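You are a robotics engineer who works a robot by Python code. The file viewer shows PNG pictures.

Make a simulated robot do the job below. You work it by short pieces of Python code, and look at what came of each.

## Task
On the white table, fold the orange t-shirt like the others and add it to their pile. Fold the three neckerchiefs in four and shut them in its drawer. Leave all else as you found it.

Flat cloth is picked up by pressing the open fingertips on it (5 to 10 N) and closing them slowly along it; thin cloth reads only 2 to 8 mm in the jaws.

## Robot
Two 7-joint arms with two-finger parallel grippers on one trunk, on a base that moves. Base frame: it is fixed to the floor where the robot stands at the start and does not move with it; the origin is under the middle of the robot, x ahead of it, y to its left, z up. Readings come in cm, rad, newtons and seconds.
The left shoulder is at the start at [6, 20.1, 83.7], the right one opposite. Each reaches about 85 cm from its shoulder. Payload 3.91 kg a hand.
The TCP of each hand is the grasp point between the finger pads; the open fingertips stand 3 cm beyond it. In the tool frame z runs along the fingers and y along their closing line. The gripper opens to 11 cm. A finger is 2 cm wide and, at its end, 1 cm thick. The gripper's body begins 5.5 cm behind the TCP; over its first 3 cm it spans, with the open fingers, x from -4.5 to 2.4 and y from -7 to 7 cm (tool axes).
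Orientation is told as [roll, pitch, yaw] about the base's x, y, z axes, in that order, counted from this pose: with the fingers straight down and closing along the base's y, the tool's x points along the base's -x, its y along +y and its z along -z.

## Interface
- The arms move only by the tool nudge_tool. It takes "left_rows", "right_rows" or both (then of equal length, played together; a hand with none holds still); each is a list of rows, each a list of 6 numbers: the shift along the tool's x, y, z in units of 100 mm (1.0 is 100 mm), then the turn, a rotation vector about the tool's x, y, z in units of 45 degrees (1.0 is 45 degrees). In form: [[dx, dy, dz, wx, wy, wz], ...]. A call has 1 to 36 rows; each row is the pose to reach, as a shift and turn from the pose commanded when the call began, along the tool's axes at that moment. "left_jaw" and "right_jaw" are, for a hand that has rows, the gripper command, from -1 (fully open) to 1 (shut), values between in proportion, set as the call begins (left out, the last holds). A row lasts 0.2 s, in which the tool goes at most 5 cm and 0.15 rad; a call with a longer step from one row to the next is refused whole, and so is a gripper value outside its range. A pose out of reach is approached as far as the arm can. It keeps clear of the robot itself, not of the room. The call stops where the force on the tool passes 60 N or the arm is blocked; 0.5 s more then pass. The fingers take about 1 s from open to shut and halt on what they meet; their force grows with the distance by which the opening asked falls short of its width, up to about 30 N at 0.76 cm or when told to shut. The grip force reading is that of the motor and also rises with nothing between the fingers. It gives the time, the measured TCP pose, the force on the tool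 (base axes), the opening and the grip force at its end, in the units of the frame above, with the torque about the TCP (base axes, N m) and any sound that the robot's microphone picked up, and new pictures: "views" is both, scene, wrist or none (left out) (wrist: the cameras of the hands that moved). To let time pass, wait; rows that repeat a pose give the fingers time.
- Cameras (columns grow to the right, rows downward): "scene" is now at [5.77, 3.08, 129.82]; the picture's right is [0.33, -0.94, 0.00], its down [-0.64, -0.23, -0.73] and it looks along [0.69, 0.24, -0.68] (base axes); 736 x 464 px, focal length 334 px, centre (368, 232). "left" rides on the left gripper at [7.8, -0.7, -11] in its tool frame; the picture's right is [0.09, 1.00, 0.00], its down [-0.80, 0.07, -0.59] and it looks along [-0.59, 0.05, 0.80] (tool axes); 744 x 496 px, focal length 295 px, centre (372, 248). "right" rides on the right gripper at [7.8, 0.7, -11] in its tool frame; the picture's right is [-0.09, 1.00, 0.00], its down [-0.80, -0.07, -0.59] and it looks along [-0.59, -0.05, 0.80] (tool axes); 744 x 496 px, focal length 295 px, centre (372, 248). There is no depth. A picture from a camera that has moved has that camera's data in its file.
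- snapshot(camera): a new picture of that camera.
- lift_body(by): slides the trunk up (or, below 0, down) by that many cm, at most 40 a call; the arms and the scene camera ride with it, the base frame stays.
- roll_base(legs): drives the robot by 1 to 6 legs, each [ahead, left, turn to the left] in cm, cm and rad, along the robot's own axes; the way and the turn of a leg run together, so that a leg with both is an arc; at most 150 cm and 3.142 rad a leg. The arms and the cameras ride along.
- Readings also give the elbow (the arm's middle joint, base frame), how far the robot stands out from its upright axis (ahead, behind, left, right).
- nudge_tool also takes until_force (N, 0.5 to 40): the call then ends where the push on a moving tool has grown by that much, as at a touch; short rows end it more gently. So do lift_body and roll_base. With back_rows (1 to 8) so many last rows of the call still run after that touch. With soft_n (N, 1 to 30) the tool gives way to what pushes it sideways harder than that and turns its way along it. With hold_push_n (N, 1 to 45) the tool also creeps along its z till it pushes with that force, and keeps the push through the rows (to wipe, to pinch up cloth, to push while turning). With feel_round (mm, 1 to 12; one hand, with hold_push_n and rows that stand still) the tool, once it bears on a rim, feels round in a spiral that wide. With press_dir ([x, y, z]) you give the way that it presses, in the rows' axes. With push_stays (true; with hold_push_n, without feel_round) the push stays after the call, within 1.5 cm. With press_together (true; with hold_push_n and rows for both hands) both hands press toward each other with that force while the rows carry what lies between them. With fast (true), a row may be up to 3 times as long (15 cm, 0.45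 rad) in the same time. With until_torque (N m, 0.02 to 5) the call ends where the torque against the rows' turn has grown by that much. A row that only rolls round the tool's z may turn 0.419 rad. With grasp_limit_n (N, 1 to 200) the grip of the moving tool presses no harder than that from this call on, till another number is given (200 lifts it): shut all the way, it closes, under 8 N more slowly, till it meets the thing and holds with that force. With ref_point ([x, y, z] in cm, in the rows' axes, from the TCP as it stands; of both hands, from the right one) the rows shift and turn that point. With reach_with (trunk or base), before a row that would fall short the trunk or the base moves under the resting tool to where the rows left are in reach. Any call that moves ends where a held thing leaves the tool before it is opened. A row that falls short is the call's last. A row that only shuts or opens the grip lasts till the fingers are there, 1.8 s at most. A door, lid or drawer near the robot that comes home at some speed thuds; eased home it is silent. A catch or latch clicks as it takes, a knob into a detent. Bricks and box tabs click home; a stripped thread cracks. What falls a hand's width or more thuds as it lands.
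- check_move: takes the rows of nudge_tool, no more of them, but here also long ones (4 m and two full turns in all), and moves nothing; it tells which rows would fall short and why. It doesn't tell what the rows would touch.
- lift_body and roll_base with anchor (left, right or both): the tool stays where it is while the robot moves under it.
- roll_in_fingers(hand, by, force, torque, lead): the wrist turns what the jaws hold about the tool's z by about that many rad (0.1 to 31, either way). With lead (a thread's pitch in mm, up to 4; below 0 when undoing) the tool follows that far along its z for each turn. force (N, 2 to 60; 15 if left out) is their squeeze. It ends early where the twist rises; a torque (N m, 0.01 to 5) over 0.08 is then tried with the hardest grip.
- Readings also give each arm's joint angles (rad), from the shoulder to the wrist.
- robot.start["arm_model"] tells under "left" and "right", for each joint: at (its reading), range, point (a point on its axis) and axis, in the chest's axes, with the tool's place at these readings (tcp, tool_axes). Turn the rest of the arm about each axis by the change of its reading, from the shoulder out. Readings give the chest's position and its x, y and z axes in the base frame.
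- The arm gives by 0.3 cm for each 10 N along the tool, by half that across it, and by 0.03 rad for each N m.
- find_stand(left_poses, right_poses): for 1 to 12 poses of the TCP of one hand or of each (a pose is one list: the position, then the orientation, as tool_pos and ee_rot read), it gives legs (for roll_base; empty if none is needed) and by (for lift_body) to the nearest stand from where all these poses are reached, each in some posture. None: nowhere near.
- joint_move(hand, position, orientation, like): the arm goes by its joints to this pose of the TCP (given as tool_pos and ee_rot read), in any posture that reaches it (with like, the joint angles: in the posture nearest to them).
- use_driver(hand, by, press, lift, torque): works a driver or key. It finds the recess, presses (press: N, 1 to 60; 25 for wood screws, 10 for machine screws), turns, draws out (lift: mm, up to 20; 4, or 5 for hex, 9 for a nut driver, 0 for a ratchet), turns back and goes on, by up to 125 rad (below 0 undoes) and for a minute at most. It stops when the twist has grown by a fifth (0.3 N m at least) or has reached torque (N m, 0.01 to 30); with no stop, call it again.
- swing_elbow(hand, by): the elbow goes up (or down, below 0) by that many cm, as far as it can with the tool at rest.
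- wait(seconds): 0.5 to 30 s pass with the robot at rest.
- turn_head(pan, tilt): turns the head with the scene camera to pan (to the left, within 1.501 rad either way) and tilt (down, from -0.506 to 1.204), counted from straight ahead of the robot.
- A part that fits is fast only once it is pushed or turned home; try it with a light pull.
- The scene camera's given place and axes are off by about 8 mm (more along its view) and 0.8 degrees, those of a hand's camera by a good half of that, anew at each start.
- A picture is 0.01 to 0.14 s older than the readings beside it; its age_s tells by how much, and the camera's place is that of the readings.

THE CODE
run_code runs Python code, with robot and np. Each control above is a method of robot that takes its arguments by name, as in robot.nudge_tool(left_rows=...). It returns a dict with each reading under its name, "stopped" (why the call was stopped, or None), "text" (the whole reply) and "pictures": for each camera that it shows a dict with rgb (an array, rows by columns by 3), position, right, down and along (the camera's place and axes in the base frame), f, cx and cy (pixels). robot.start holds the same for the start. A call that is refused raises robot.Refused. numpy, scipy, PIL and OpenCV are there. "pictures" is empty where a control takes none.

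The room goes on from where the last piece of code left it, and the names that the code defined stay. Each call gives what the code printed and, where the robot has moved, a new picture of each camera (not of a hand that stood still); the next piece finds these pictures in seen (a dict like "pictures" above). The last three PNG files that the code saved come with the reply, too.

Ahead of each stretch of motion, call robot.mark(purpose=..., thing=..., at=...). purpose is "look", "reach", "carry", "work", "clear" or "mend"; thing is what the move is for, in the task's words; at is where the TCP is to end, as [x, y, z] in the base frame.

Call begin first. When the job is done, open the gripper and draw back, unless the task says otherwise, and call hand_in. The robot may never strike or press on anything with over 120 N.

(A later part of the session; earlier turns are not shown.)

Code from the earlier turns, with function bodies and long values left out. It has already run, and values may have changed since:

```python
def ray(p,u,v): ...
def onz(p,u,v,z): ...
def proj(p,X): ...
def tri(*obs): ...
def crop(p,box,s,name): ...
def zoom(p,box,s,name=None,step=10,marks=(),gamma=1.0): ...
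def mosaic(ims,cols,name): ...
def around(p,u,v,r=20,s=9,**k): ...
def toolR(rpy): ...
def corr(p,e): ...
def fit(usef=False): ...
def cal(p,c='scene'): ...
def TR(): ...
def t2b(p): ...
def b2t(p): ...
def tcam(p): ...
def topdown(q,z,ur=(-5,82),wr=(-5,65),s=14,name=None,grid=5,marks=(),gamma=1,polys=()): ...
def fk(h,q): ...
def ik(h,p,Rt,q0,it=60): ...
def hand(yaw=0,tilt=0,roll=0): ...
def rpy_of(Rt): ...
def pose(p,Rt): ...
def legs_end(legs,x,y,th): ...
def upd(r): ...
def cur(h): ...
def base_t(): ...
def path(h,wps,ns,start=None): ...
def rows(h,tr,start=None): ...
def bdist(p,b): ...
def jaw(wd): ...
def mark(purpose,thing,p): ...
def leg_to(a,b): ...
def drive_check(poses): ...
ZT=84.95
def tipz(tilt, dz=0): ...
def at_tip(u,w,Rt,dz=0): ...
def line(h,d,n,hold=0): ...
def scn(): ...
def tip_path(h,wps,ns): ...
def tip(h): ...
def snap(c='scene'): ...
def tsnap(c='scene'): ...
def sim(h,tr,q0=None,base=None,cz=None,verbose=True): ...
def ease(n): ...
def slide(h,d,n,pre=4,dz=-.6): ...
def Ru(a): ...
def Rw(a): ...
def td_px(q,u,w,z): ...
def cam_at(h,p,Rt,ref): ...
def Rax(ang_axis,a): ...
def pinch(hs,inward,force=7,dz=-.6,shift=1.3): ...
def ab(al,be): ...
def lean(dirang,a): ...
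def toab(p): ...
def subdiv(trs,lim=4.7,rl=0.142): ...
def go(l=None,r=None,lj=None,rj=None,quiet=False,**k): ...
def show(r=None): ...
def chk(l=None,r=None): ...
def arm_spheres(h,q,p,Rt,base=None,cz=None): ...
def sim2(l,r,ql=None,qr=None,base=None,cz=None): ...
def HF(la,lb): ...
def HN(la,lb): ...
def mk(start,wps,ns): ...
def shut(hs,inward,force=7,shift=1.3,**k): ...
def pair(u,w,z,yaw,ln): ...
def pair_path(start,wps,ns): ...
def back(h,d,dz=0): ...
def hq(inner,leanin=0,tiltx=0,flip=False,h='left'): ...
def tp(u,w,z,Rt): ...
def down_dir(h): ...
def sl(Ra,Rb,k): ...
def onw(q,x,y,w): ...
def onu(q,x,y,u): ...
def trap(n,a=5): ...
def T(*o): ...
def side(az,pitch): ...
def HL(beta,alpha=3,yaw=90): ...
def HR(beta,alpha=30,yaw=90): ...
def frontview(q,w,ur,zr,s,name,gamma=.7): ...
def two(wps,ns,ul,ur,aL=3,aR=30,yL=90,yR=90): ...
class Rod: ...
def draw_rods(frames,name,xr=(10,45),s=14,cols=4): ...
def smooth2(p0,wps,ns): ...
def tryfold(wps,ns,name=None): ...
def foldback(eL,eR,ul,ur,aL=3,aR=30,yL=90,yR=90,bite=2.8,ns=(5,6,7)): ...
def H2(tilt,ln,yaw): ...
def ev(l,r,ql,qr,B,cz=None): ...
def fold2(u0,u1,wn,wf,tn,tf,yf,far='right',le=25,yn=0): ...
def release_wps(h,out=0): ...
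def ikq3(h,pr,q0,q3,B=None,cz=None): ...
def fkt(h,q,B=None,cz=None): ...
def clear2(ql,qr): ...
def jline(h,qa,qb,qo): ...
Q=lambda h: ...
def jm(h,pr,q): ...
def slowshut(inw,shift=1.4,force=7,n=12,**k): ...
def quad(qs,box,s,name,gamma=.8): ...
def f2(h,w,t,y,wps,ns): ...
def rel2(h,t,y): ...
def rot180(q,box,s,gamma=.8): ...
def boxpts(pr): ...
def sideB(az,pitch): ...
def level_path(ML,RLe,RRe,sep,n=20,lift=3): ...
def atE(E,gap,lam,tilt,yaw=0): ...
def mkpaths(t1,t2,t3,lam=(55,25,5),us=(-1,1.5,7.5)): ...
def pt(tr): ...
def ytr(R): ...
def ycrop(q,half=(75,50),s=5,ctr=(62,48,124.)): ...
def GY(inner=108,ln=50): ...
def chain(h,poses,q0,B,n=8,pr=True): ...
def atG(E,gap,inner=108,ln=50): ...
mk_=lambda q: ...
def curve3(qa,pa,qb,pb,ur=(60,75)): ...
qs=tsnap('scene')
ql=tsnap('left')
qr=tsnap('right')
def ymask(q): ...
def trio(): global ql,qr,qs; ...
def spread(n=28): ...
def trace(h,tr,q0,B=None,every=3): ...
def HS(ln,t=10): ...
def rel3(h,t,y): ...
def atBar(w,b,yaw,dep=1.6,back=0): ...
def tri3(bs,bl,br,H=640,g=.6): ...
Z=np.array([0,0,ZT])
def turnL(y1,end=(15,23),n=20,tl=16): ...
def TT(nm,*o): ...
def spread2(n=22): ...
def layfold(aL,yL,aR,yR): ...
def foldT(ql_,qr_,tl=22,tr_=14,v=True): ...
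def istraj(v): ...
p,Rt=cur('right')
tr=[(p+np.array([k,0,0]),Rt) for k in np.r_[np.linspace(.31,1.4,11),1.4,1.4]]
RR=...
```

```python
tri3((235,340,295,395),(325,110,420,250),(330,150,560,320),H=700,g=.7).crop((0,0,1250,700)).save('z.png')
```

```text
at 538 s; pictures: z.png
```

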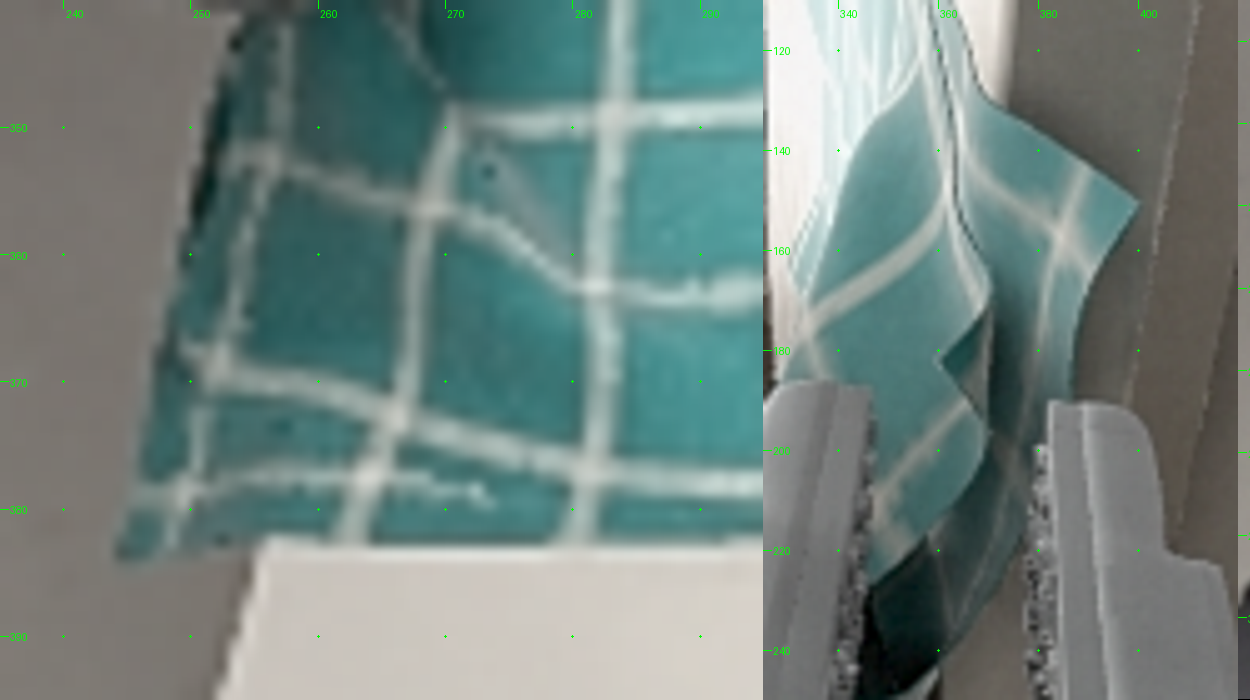

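```python
a=T((qs,244,384),(ql,400.3,150.5))
b=T((qs,249.5,378.5),(ql,384.5,157.5))
c=T((qs,252,369),(ql,369.5,183))
d=T((qs,266.3,373),(ql,362,151))
e=T((qs,268.8,356.3),(ql,334,176))
f=T((qs,256.3,353),(ql,347,212))
for x in(a,b,c,d,e,f): print((x-Z).round(2))
```

```text
[-3.05 17.18 83.66] [[-0.0, -0.2], [0.5, -0.7]]
[-1.9  18.21 84.36] [[-0.1, -0.4], [0.8, -1.3]]
[-1.74 20.24 85.18] [[-0.3, -1.0], [1.7, -2.7]]
[ 1.91 19.32 85.28] [[-0.2, -1.3], [1.9, -3.2]]
[ 2.32 22.03 87.63] [[-0.2, -0.6], [0.8, -1.3]]
[-1.22 23.36 86.77] [[-0.3, -0.7], [1.2, -1.8]]
[-3.05 17.18 -1.29]
[-1.9  18.21 -0.59]
[-1.74 20.24  0.23]
[ 1.91 19.32  0.33]
[ 2.32 22.03  2.68]
[-1.22 23.36  1.82]
at 538 s; pictures: none, as the robot has not moved
```

```python
LL=tip_path('left',[(-4.9,21.3,.5,HS(83,5)),(-.7,21.9,.3,HS(86,3)),(-.55,21.1,-1.1,HS(87,2)),(-.55,19.5,-1.5,HS(87,2))],[4,4,3,4])
sim2(LL,[cur('right')]*len(LL))
mark('reach','near corner of the teal neckerchief',LL[-1][0])
go(LL,None,lj=jaw(4))
trio(); tri3((215,335,295,400),(310,100,440,280),(300,150,560,320),H=700,g=.7).crop((0,0,1400,700)).save('z.png')
```

```text
left ikerr 0.00 reach 57..58 dq 0.05 j6 1.60..1.67 {} q [ 1.3   1.79  1.34  1.02 -0.52  1.62 -0.38]
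right ikerr 0.00 reach 60..60 dq 0.01 j6 -0.91..-0.91 {} q [-0.61  1.61  0.47  0.75  1.93 -0.91  1.43]
arms (3.1, 'bo', 'bo', 7) j7 [-0.38  1.43] [-0.34  1.43]
left tip [-0.5  19.49 -1.48] ytr [  2.  -0. -87.] F [-0.4 -0.7  0. ] jaw 4.0 0.0 elb [-21. -10.  96.] q [ 1.31  1.78  1.33  1.04 -0.5   1.62 -0.38]
right tip [-1.15 30.47  1.61] ytr [172. -23. -11.] F [-0.2  0.3  0. ] jaw 0.18 17.5 elb [ 29.   8. 120.] q [-0.62  1.6   0.47  0.76  1.93 -0.91  1.44]
t 541.0 base [ 26.617 -25.138   1.568] chest z 113.63
at 541 s; pictures: scene, left, z.png
```

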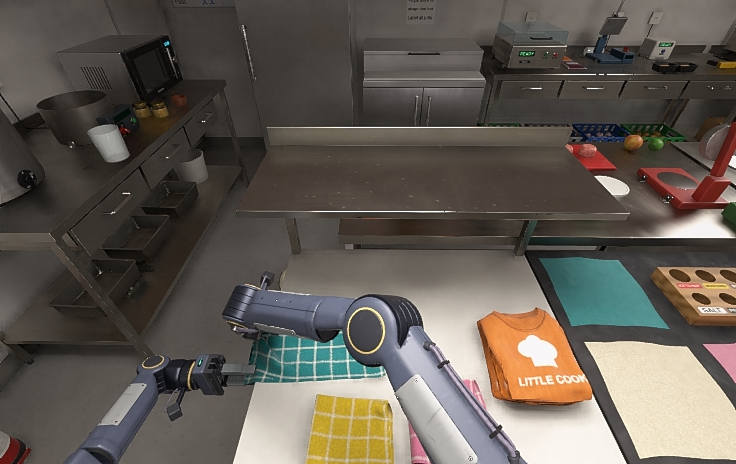

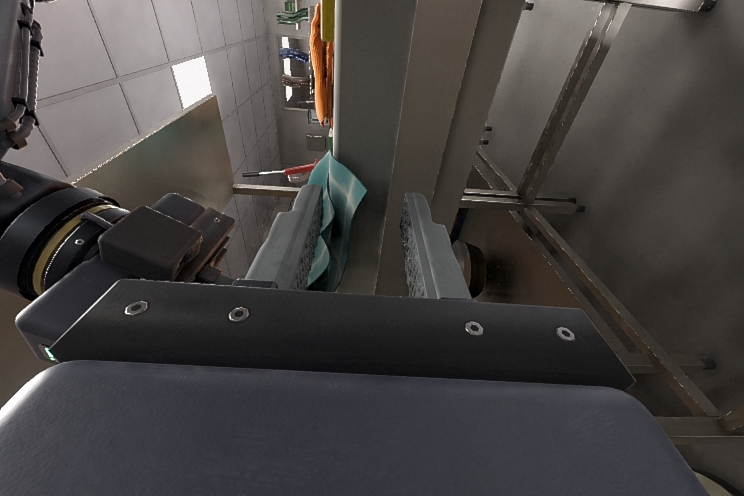

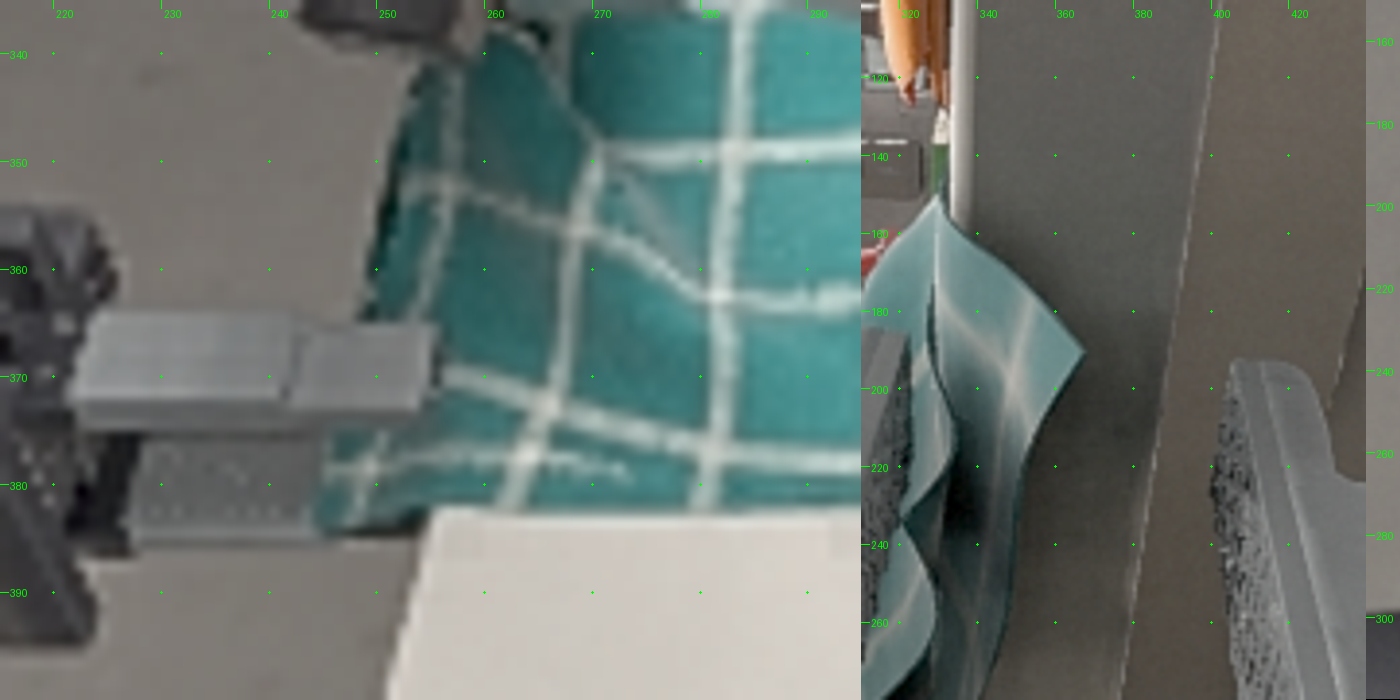

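```python
LL=tip_path('left',[(-.5,20.1,.25,HS(85,4))],[2]); LL+=[LL[-1]]*4
mark('reach','near corner of the teal neckerchief',LL[-1][0])
go(LL,None,lj=1,grasp_limit_n=20)
trio(); tri3((215,335,295,400),(310,100,440,280),(300,150,560,320),H=700,g=.7).crop((0,0,1400,700)).save('z.png')
topdown(qs,ZT,(-8,45),(8,38),24,'t.png')
```

```text
left tip [-0.54 20.07  0.31] ytr [  4.   1. -85.] F [-0.6 -0.7  0.2] jaw 0.22 23.7 elb [-21. -11.  97.] q [ 1.33  1.74  1.35  1.12 -0.51  1.55 -0.33]
right tip [-1.15 30.47  1.59] ytr [172. -23. -11.] F [-0.3  0.3  0.2] jaw 0.18 16.8 elb [ 29.   8. 120.] q [-0.62  1.6   0.47  0.76  1.93 -0.91  1.44]
t 542.5 base [ 26.617 -25.138   1.568] chest z 113.59
at 543 s; pictures: scene, left, z.png, t.png
```

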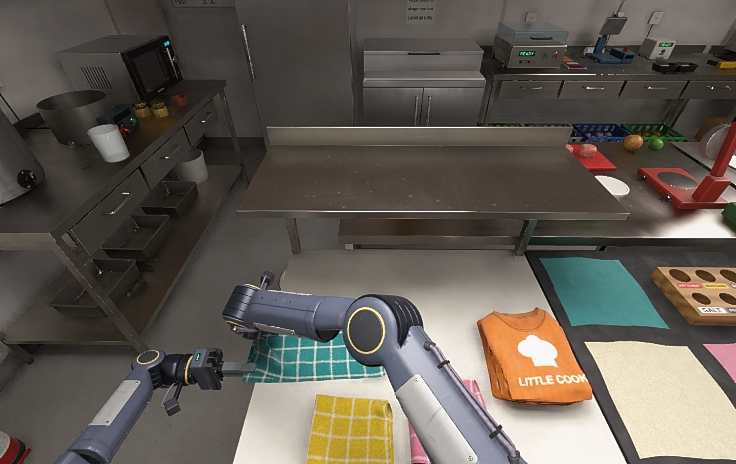

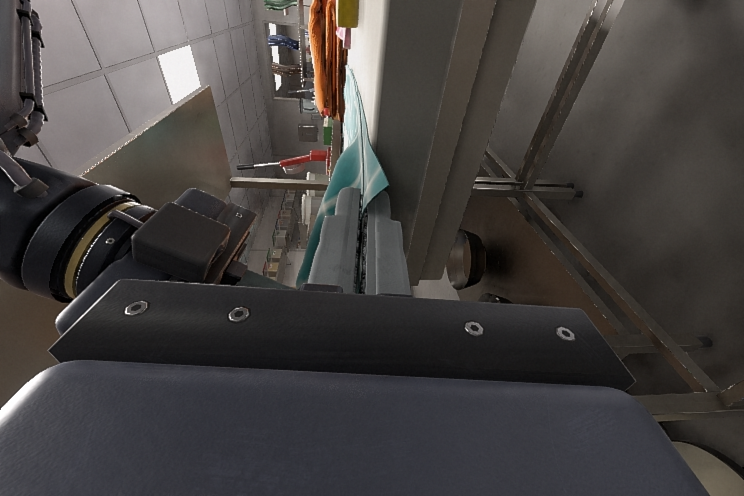

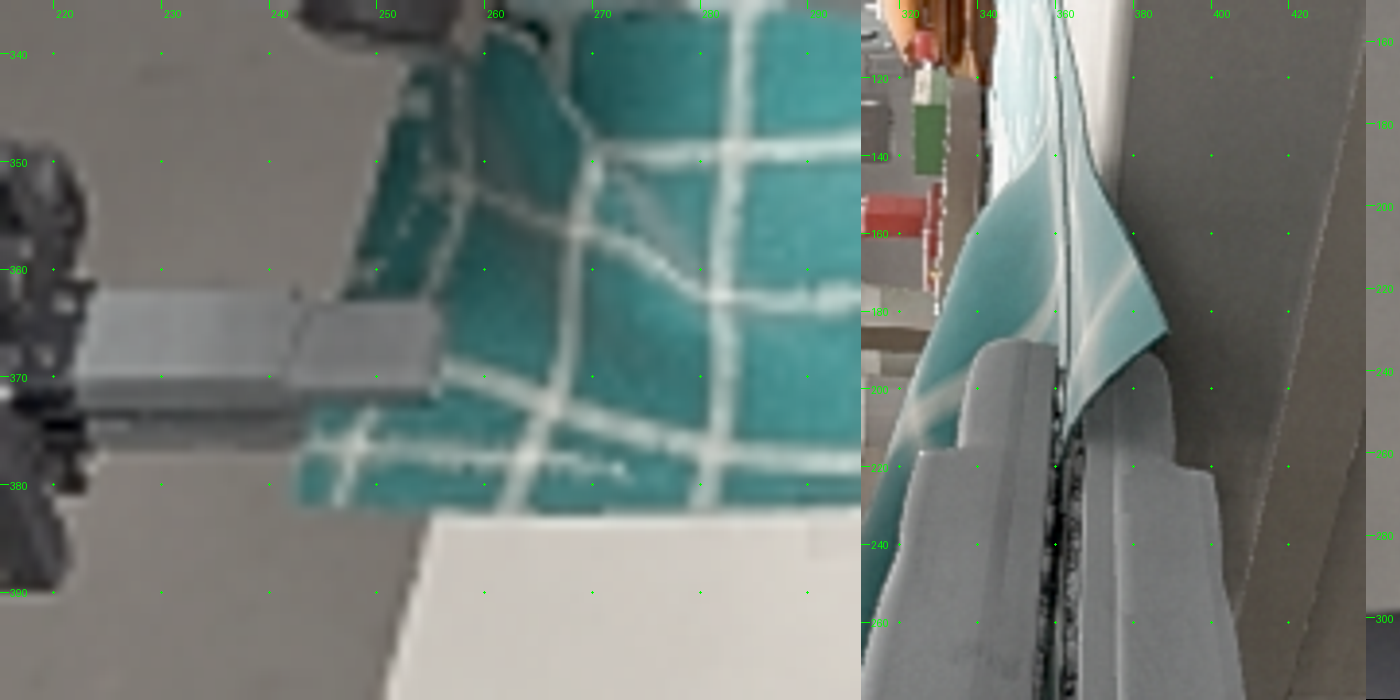

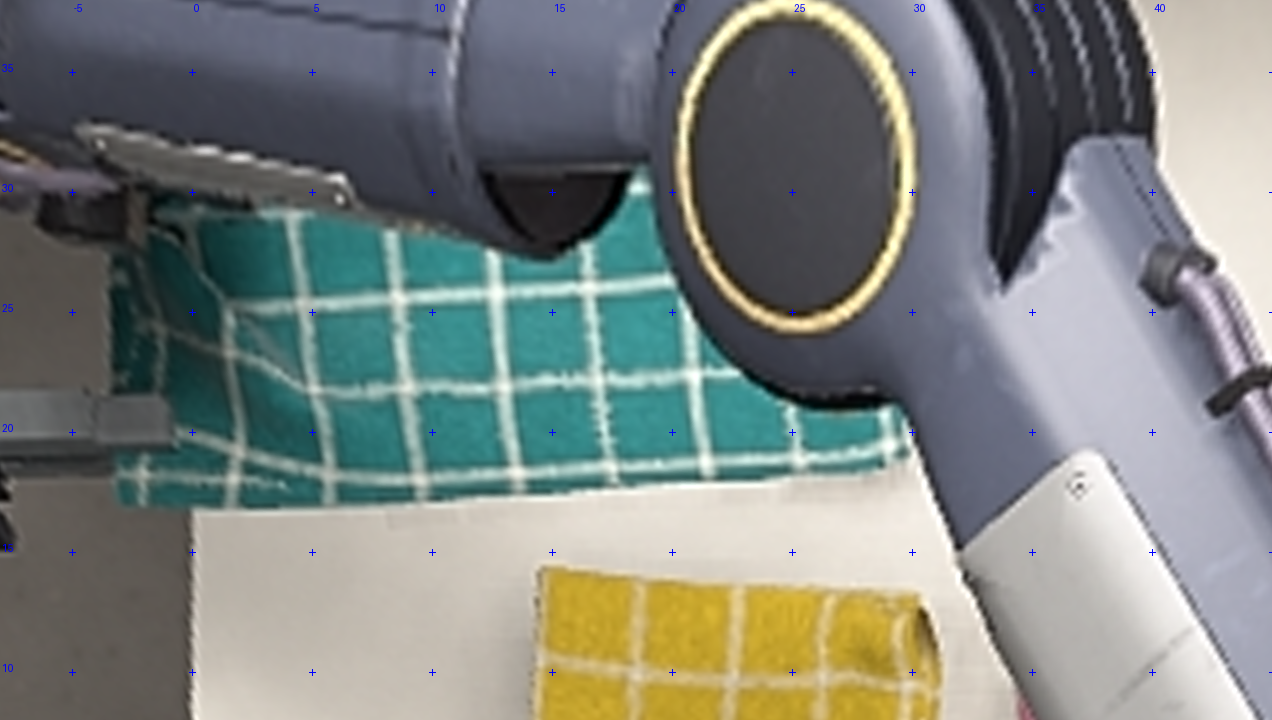

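```python
def foldT2(tl,tr_,v=False):
    LL=tip_path('left',[(.9,19.9,3.5,HS(67,12)),(4,19.9,7,HS(46,tl-8)),(8.5,20.2,10.8,HS(22,tl-1)),(13.5,20.6,12.2,HS(1,tl)),(18.3,21.0,10.6,HS(-14,tl)),(23.2,21.5,6,HS(-24,tl))],[4,4,4,4,4,5])
    RR=tip_path('right',[(.3,30.8,3.9,H2(23,-7,176)),(3.2,31.1,7,H2(21,-7,176)),(7.7,31.4,10.8,H2(tr_+1,-9,176)),(12.7,31.8,12.2,H2(tr_,-13,176)),(17.4,32.2,10.6,H2(tr_,-19,176)),(22.2,32.7,6,H2(tr_-2,-24,176))],[4,4,4,4,4,5])
    print(tl,tr_,ev(LL,RR,Q('left'),Q('right'),base_t())[0],len(subdiv({'left':LL,'right':RR})['left'])); sim('left',LL); sim('right',RR)
    return LL,RR
for tl,tr_ in((26,17),(29,17),(31,18),(33,19)): foldT2(tl,tr_)
```

```text
26 17 {'err': 0.0, 'reach': 60, 'arms': (0.8, 'bo', 'bo', 5), 'j7': array([1.66, 1.41]), 'q2': array([1.7 , 1.59]), 'dq': 0.27} 25
left ikerr 0.00 reach 30..53 dq 0.27 j6 0.41..1.45 {} q [-0.17  1.14  0.6   1.83 -1.65  1.37  1.66]
right ikerr 0.00 reach 48..60 dq 0.05 j6 -1.01..-0.61 {'shelf': (2.9, 'wrist', 16)} q [ 0.1   1.14  0.64  1.46  2.05 -0.61  1.11]
29 17 {'err': 0.0, 'reach': 60, 'arms': (1.1, 'bo', 'bo', 4), 'j7': array([1.71, 1.41]), 'q2': array([1.7 , 1.59]), 'dq': 0.38} 25
left ikerr 0.00 reach 29..53 dq 0.38 j6 0.28..1.45 {} q [-0.19  1.13  0.58  1.87 -1.7   1.37  1.71]
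right ikerr 0.00 reach 48..60 dq 0.05 j6 -1.01..-0.61 {'shelf': (2.9, 'wrist', 16)} q [ 0.1   1.14  0.64  1.46  2.05 -0.61  1.11]
31 18 {'err': 0.0, 'reach': 60, 'arms': (1.2, 'bo', 'bo', 4), 'j7': array([1.75, 1.41]), 'q2': array([1.7 , 1.59]), 'dq': 0.54} 25
left ikerr 0.00 reach 28..53 dq 0.54 j6 0.21..1.45 {} q [-0.19  1.14  0.57  1.89 -1.74  1.37  1.75]
right ikerr 0.00 reach 48..60 dq 0.05 j6 -1.00..-0.59 {'shelf': (3.3, 'wrist', 16)} q [ 0.1   1.13  0.62  1.48  2.03 -0.59  1.14]
33 19 {'err': 0.0, 'reach': 60, 'arms': (1.2, 'bo', 'bo', 4), 'j7': array([1.77, 1.41]), 'q2': array([1.7 , 1.59]), 'dq': 0.62} 25
left ikerr 0.00 reach 27..53 dq 0.62 j6 0.06..1.45 {} q [-0.13  1.18  0.64  1.91 -1.83  1.45  1.77]
right ikerr 0.00 reach 48..60 dq 0.05 j6 -1.00..-0.56 {'shelf': (3.7, 'wrist', 16)} q [ 0.09  1.12  0.6   1.49  2.   -0.56  1.18]
at 543 s; pictures: none, as the robot has not moved
```

```python
def foldT3(tl=26,tr_=16):
    LL=tip_path('left',[(.9,19.9,3.5,HS(68,18)),(4,19.9,7,HS(47,23)),(8.5,20.2,10.8,HS(23,tl)),(13.5,20.6,12.2,HS(1,tl)),(18.3,21.0,10.6,HS(-14,tl)),(23.2,21.5,6,HS(-24,tl))],[4,4,4,4,4,5])
    RR=tip_path('right',[(.3,30.9,3.9,H2(21,-12,176)),(3.2,31.2,7,H2(18,-13,176)),(7.7,31.5,10.8,H2(tr_+1,-14,176)),(12.7,31.9,12.2,H2(tr_+1,-16,176)),(17.4,32.3,10.6,H2(tr_,-20,176)),(22.2,32.8,6,H2(tr_-1,-24,176))],[4,4,4,4,4,5])
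    print(tl,tr_,ev(LL,RR,Q('left'),Q('right'),base_t())[0],len(subdiv({'left':LL,'right':RR})['left'])); sim('left',LL); sim('right',RR)
    return LL,RR
LL,RR=foldT3()
def boxd(a,b):
    g=np.array([[x,y,z] for x in np.linspace(-4.5,2.4,4) for y in np.linspace(-7,7,9) for z in np.linspace(-12,-5.5,5)])
    A=a[0]+g@a[1].T; Bq=(A-b[0])@b[1]
    lo=np.array([-4.5,-7,-12]);hi=np.array([2.4,7,-5.5])
    return np.linalg.norm(np.maximum(0,np.maximum(lo-Bq,Bq-hi)),axis=1).min()
print([round(min(boxd(a,b),boxd(b,a)),1) for a,b in zip(LL,RR)])
print(robot.check_move(left_rows=rows('left',LL),right_rows=rows('right',RR))['text'][:400])
```

```text
26 16 {'err': 0.0, 'reach': 60, 'arms': (2.8, 'bo', 'bo', 1), 'j7': array([1.66, 1.41]), 'q2': array([1.71, 1.59]), 'dq': 0.26} 25
left ikerr 0.00 reach 30..53 dq 0.26 j6 0.31..1.42 {} q [-0.21  1.12  0.54  1.83 -1.62  1.33  1.66]
right ikerr 0.00 reach 49..60 dq 0.04 j6 -0.93..-0.62 {'shelf': (2.6, 'wrist', 17)} q [ 0.11  1.15  0.65  1.45  2.05 -0.62  1.11]
[np.float64(1.1), np.float64(1.2), np.float64(1.4), np.float64(1.8), np.float64(1.9), np.float64(2.0), np.float64(2.2), np.float64(2.3), np.float64(2.3), np.float64(2.3), np.float64(2.4), np.float64(2.4), np.float64(2.4), np.float64(2.3), np.float64(2.3), np.float64(2.3), np.float64(2.4), np.float64(2.5), np.float64(2.5), np.float64(2.7), np.float64(2.8), np.float64(2.9), np.float64(2.9), np.float64(3.0), np.float64(3.1)]
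every row is in reach
at 543 s; pictures: scene
```

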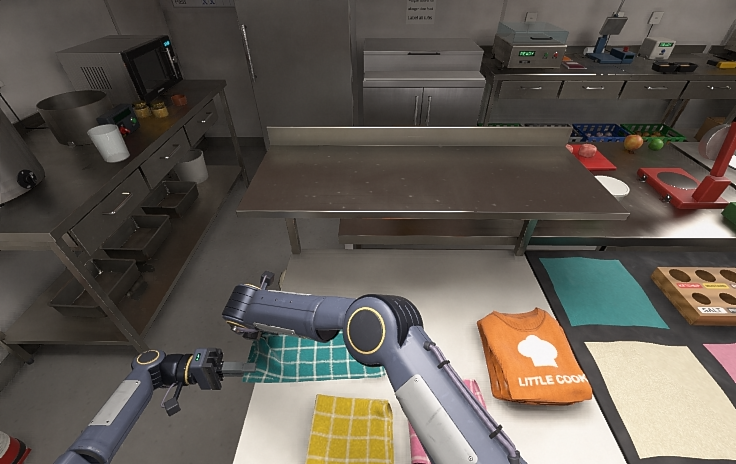

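```python
mark('work','teal neckerchief (second fold)',(28.5,21,ZT+4.6))
go(LL,RR)
trio(); topdown(qs,ZT,(0,45),(5,42),24,'t.png')
```

```text
left tip [23.22 21.88  5.87] ytr [-11.  23.  26.] F [-1.6  6.4 -1.6] jaw 0.22 17.7 elb [  7.  11. 129.] q [-0.18  1.12  0.56  1.83 -1.64  1.35  1.66]
right tip [22.35 32.5   6.03] ytr [170. -11. -26.] F [ 1.5 -6.6  1.6] jaw 0.22 16.6 elb [ 55.  11. 126.] q [ 0.11  1.14  0.65  1.47  2.04 -0.62  1.12]
t 548.1 base [ 26.617 -25.138   1.568] chest z 113.74
at 548 s; pictures: scene, right, left, t.png
```

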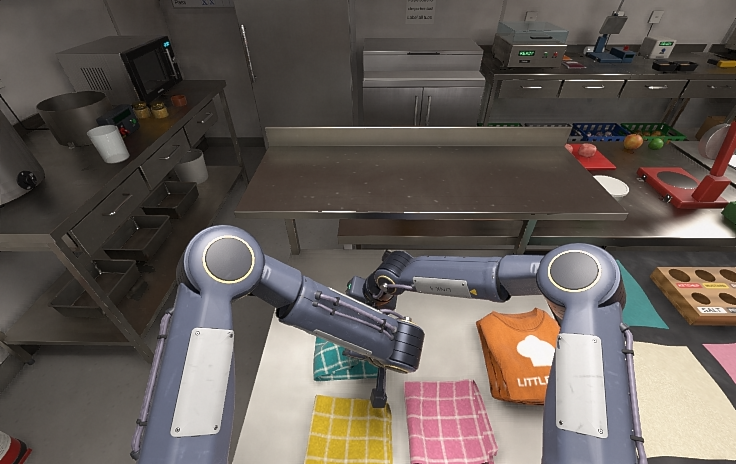

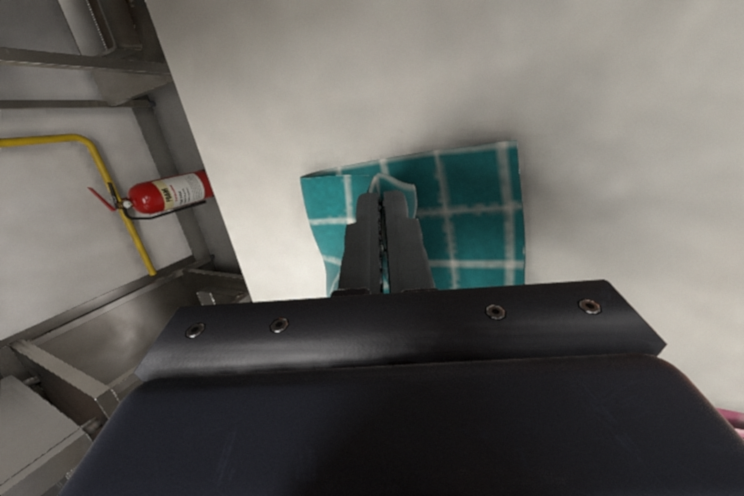

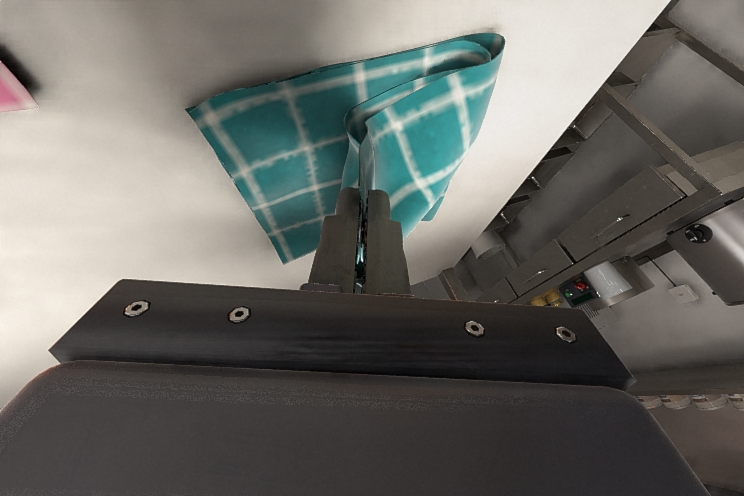

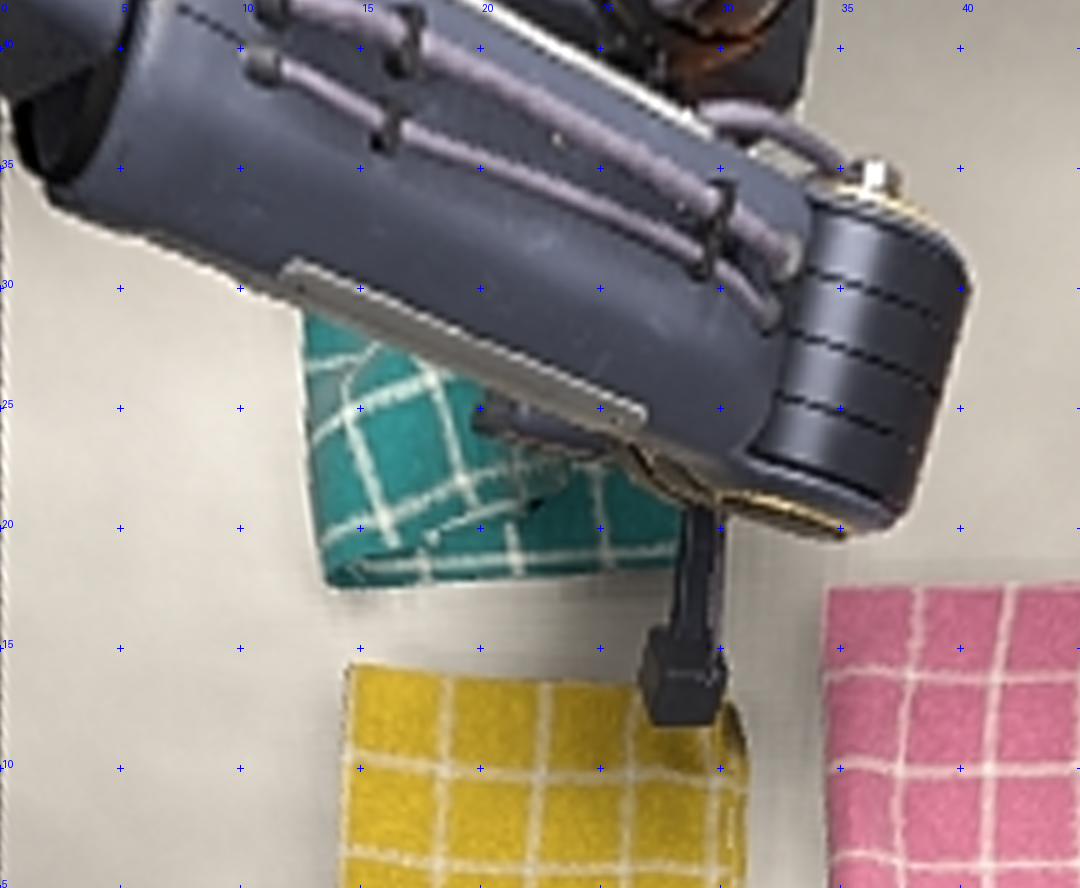

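```python
n_=onz(ql,186,109,ZT+.3); f_=onz(qr,516.5,141,ZT+.2); f2_=onz(ql,284,264,ZT+.2)
print(n_-Z,f_-Z,f2_-Z, onz(qr,301,177,ZT+.2)-Z, onz(ql,500,36,ZT+.6)-Z)
quad([ql,qr],(280,80,480,290),3.8,'a.png',gamma=.65)
```

```text
[30.045 18.987  0.3  ] [28.544 34.538  0.2  ] [28.79  36.992  0.2  ] [12.334 33.683  0.2  ] [13.801 17.596  0.6  ]
at 548 s; pictures: a.png
```

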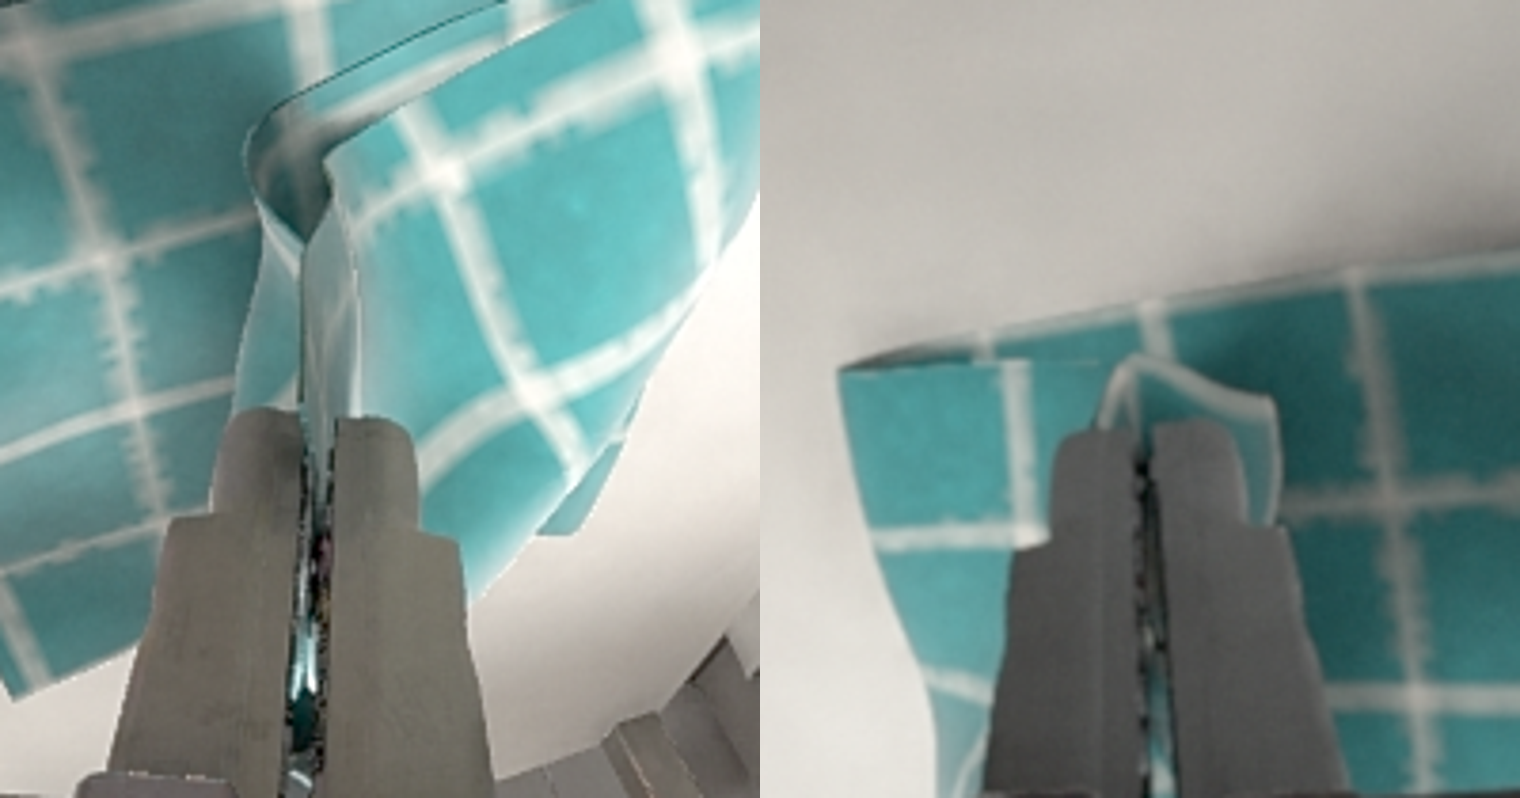

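```python
LL=tip_path('left',[(25.6,22.4,3.7,HS(-25,24)),(27.0,22.5,1.8,HS(-26,22))],[3,3])
RR=tip_path('right',[(24.3,32.0,3.8,H2(14,-25,176)),(25.5,32.1,1.9,H2(13,-26,176))],[3,3])
print(ev(LL,RR,Q('left'),Q('right'),base_t())[0],[round(min(boxd(a,b),boxd(b,a)),1) for a,b in zip(LL,RR)])
mark('work','teal neckerchief (second fold)',LL[-1][0])
go(LL,RR)
trio(); quad([ql,qr],(250,80,500,290),3.2,'a.png',gamma=.65)
```

```text
{'err': 0.0, 'reach': 48, 'arms': (1.6, 'wr', 'fo', 5), 'j7': array([1.64, 1.09]), 'q2': array([1.31, 1.2 ]), 'dq': 0.04} [np.float64(2.0), np.float64(1.5), np.float64(1.3), np.float64(1.2), np.float64(1.1), np.float64(1.1)]
left tip [27.04 22.29  1.89] ytr [-10.  20.  28.] F [-0.   0.1  0. ] jaw 0.22 18.3 elb [ 12.  12. 125.] q [-0.26  1.29  0.55  1.64 -1.6   1.38  1.62]
right tip [25.51 32.38  1.83] ytr [170. -11. -28.] F [-0.   0.1  1.8] jaw 0.22 16.3 elb [ 58.  11. 123.] q [ 0.22  1.19  0.64  1.5   2.01 -0.54  1.05]
t 550.4 base [ 26.617 -25.138   1.568] chest z 113.6
at 550 s; pictures: scene, right, left, a.png
```

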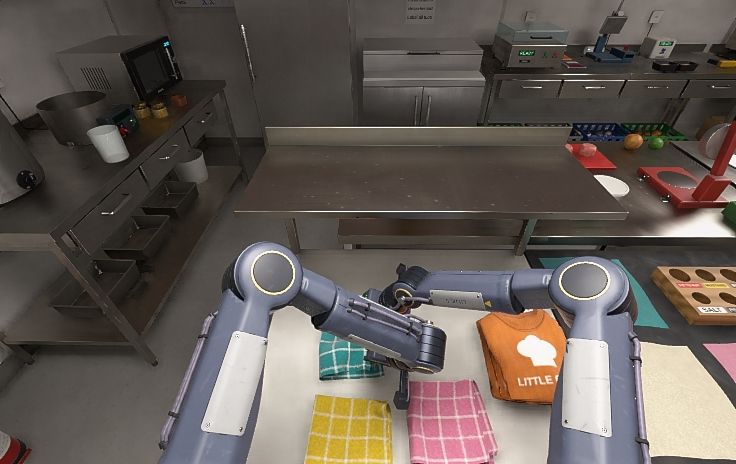

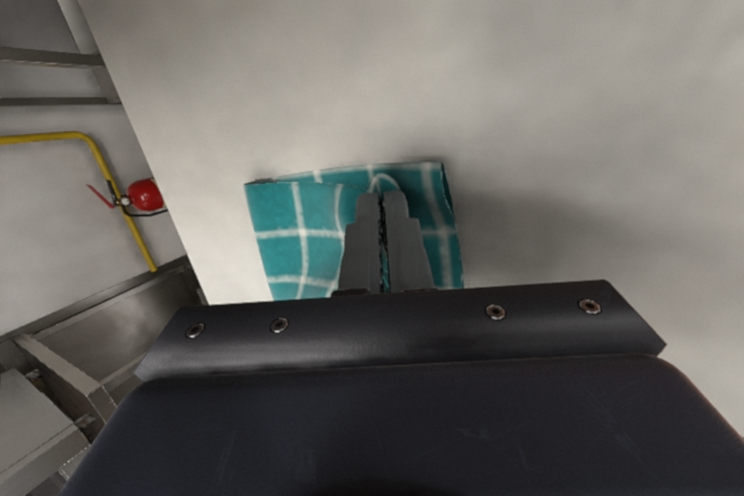

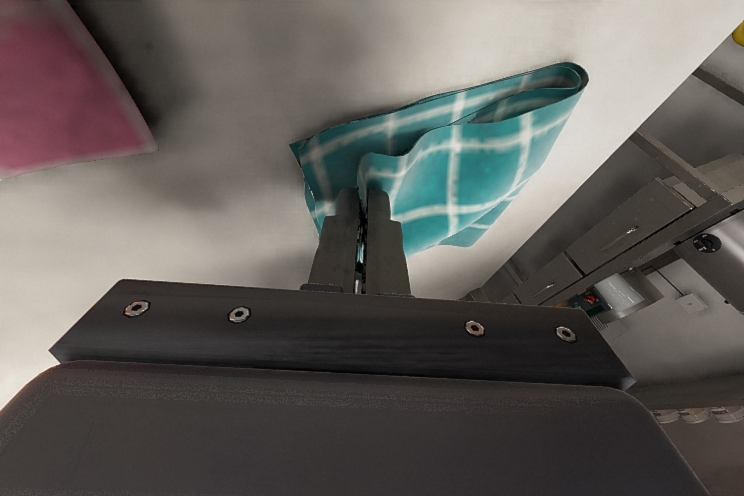

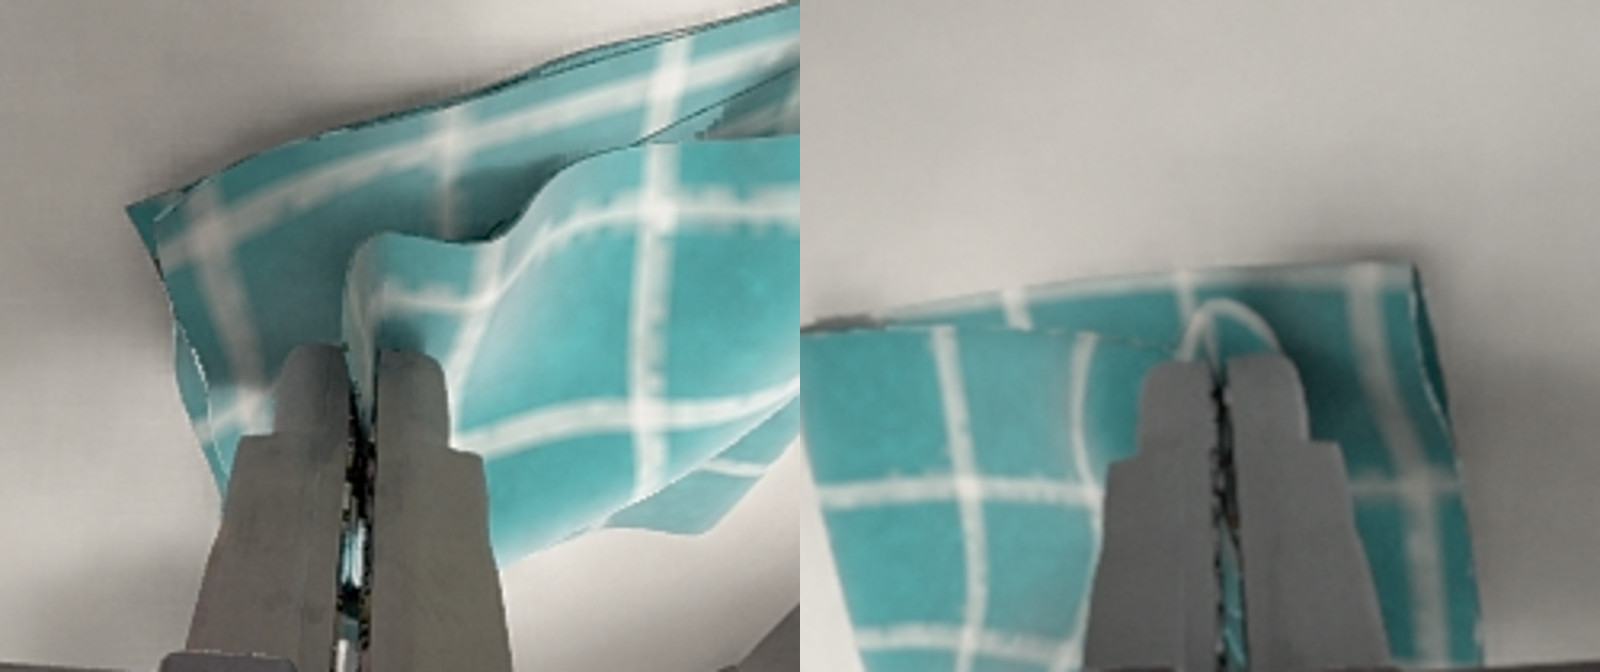

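```python
print(onz(ql,289.5,144.5,ZT+.3)-Z, onz(qr,442.5,162,ZT+.3)-Z, onz(qr,245,184,ZT+.2)-Z, onz(ql,585,70,ZT+.6)-Z)
T((ql,289.5,144.5),(qs,384,374))
topdown(qs,ZT,(5,40),(10,40),30,'t.png',grid=2)
zoom(qr,(230,140,480,310),5,'r.png',step=20,gamma=.55)
```

```text
[30.141 18.968  0.3  ] [28.488 34.245  0.3  ] [13.143 33.905  0.2  ] [14.146 18.014  0.6  ]
[29.91 19.59 84.4 ] [[1.9, -2.1], [0.4, -0.3]]
at 550 s; pictures: t.png, r.png
```

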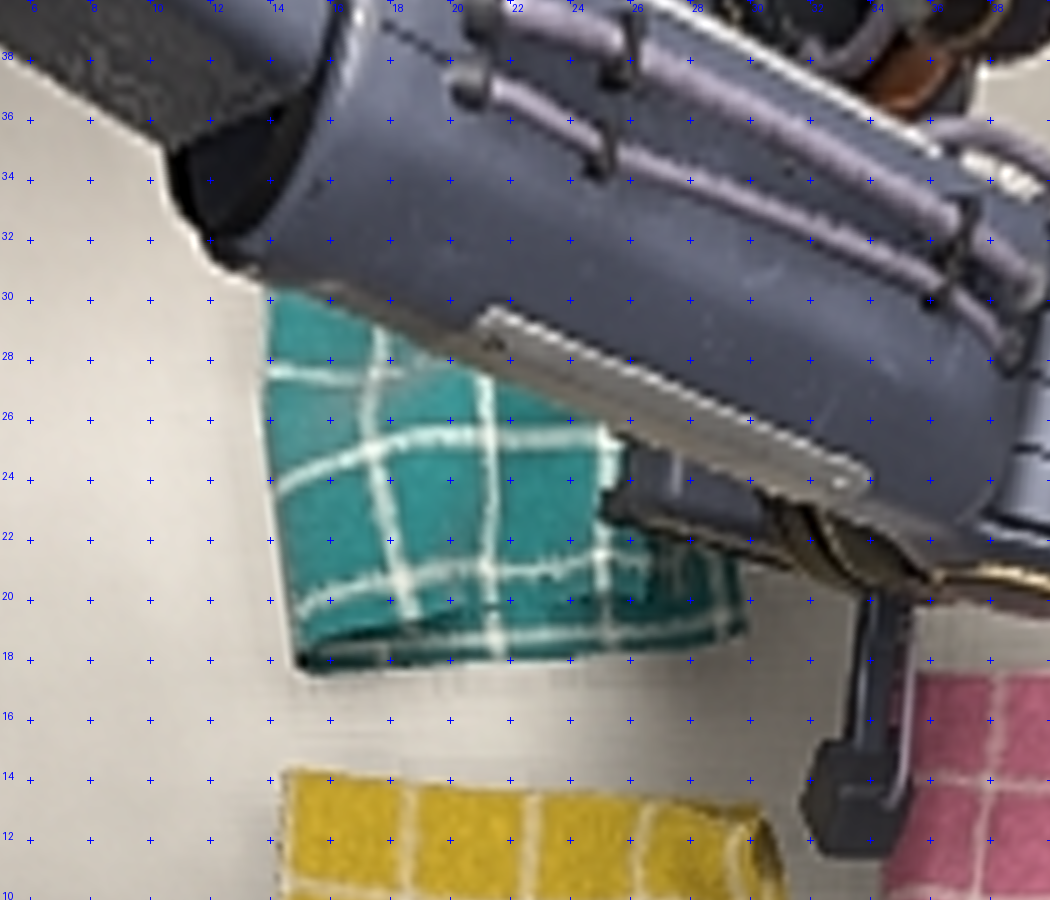

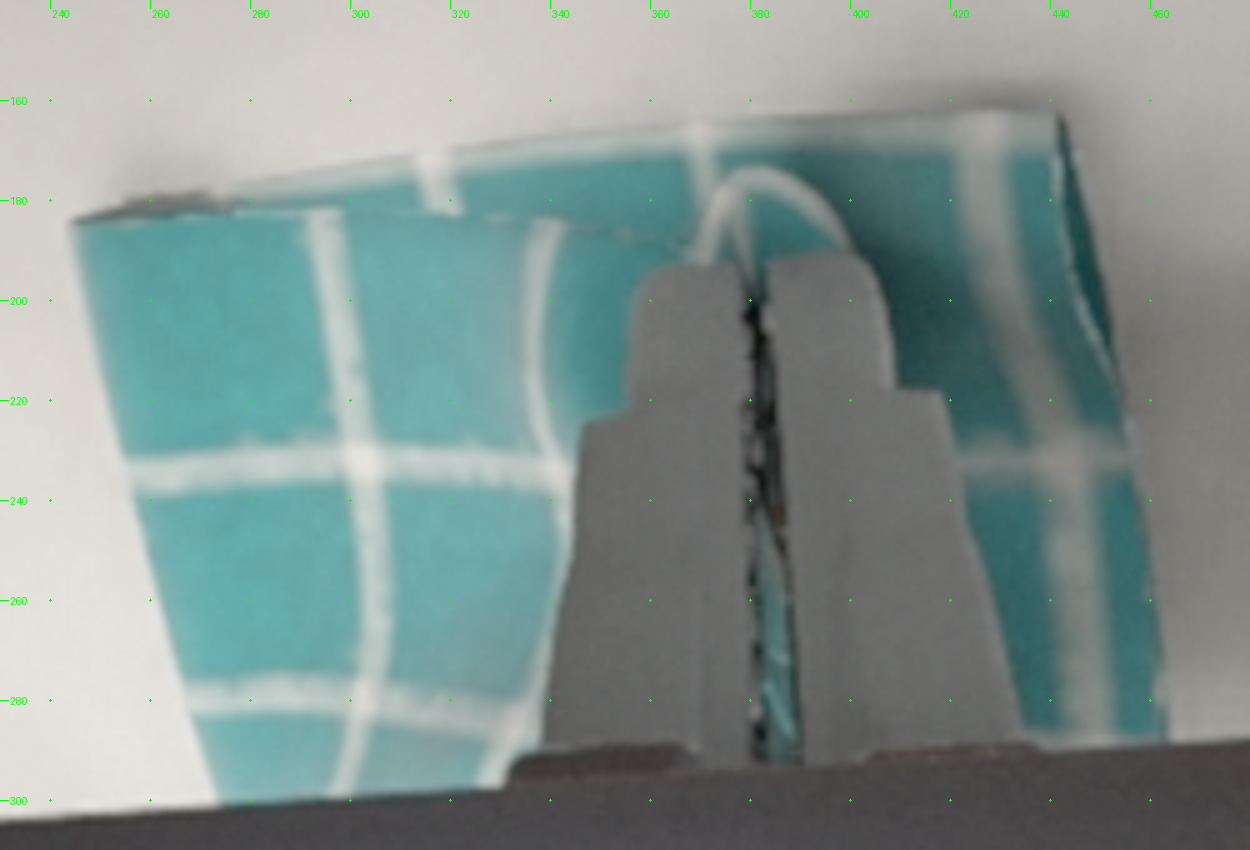

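```python
LL=tip_path('left',[(27.4,22.2,1.95,HS(-27,22))],[2]); RR=tip_path('right',[(26.6,32.5,2.05,H2(13,-28,176))],[2])
mark('work','teal neckerchief (second fold)',RR[-1][0])
go(LL,RR,quiet=True)
a=tsnap('right')
def rel4(h,t,y,dw):
    u,w,z=tip(h); return tip_path(h,[(u+.4,w,z+.3,H2(t,-27,y)),(u+1.6,w,z+.35,H2(t,-27,y)),(u+4.2,w+dw*.2,z+1.2,H2(t,-23,y)),(u+5.3,w+dw,z+5,H2(t,-10,y))],[2,2,3,4])
LL=rel4('left',22,0,-3); RR=rel4('right',13,176,-.5)
print(ev(LL,RR,Q('left'),Q('right'),base_t())[0],[round(min(boxd(a_,b),boxd(b,a_)),1) for a_,b in zip(LL,RR)]); sim('right',RR)
zoom(a,(230,140,480,310),4,'r.png',step=20,gamma=.55)
```

```text
{'err': 0.0, 'reach': 48, 'arms': (2.1, 'wr', 'fo', 3), 'j7': array([1.72, 1.03]), 'q2': array([1.34, 1.2 ]), 'dq': 0.06} [np.float64(1.9), np.float64(1.9), np.float64(1.9), np.float64(1.9), np.float64(2.0), np.float64(2.2), np.float64(2.4), np.float64(2.8), np.float64(3.2), np.float64(3.8), np.float64(4.4)]
right ikerr 0.00 reach 47..48 dq 0.06 j6 -0.83..-0.58 {'shelf': (3.0, 'wrist', 10)} q [ 0.16  1.02  0.62  1.51  2.04 -0.83  1.03]
at 552 s; pictures: scene, right, left, r.png
```

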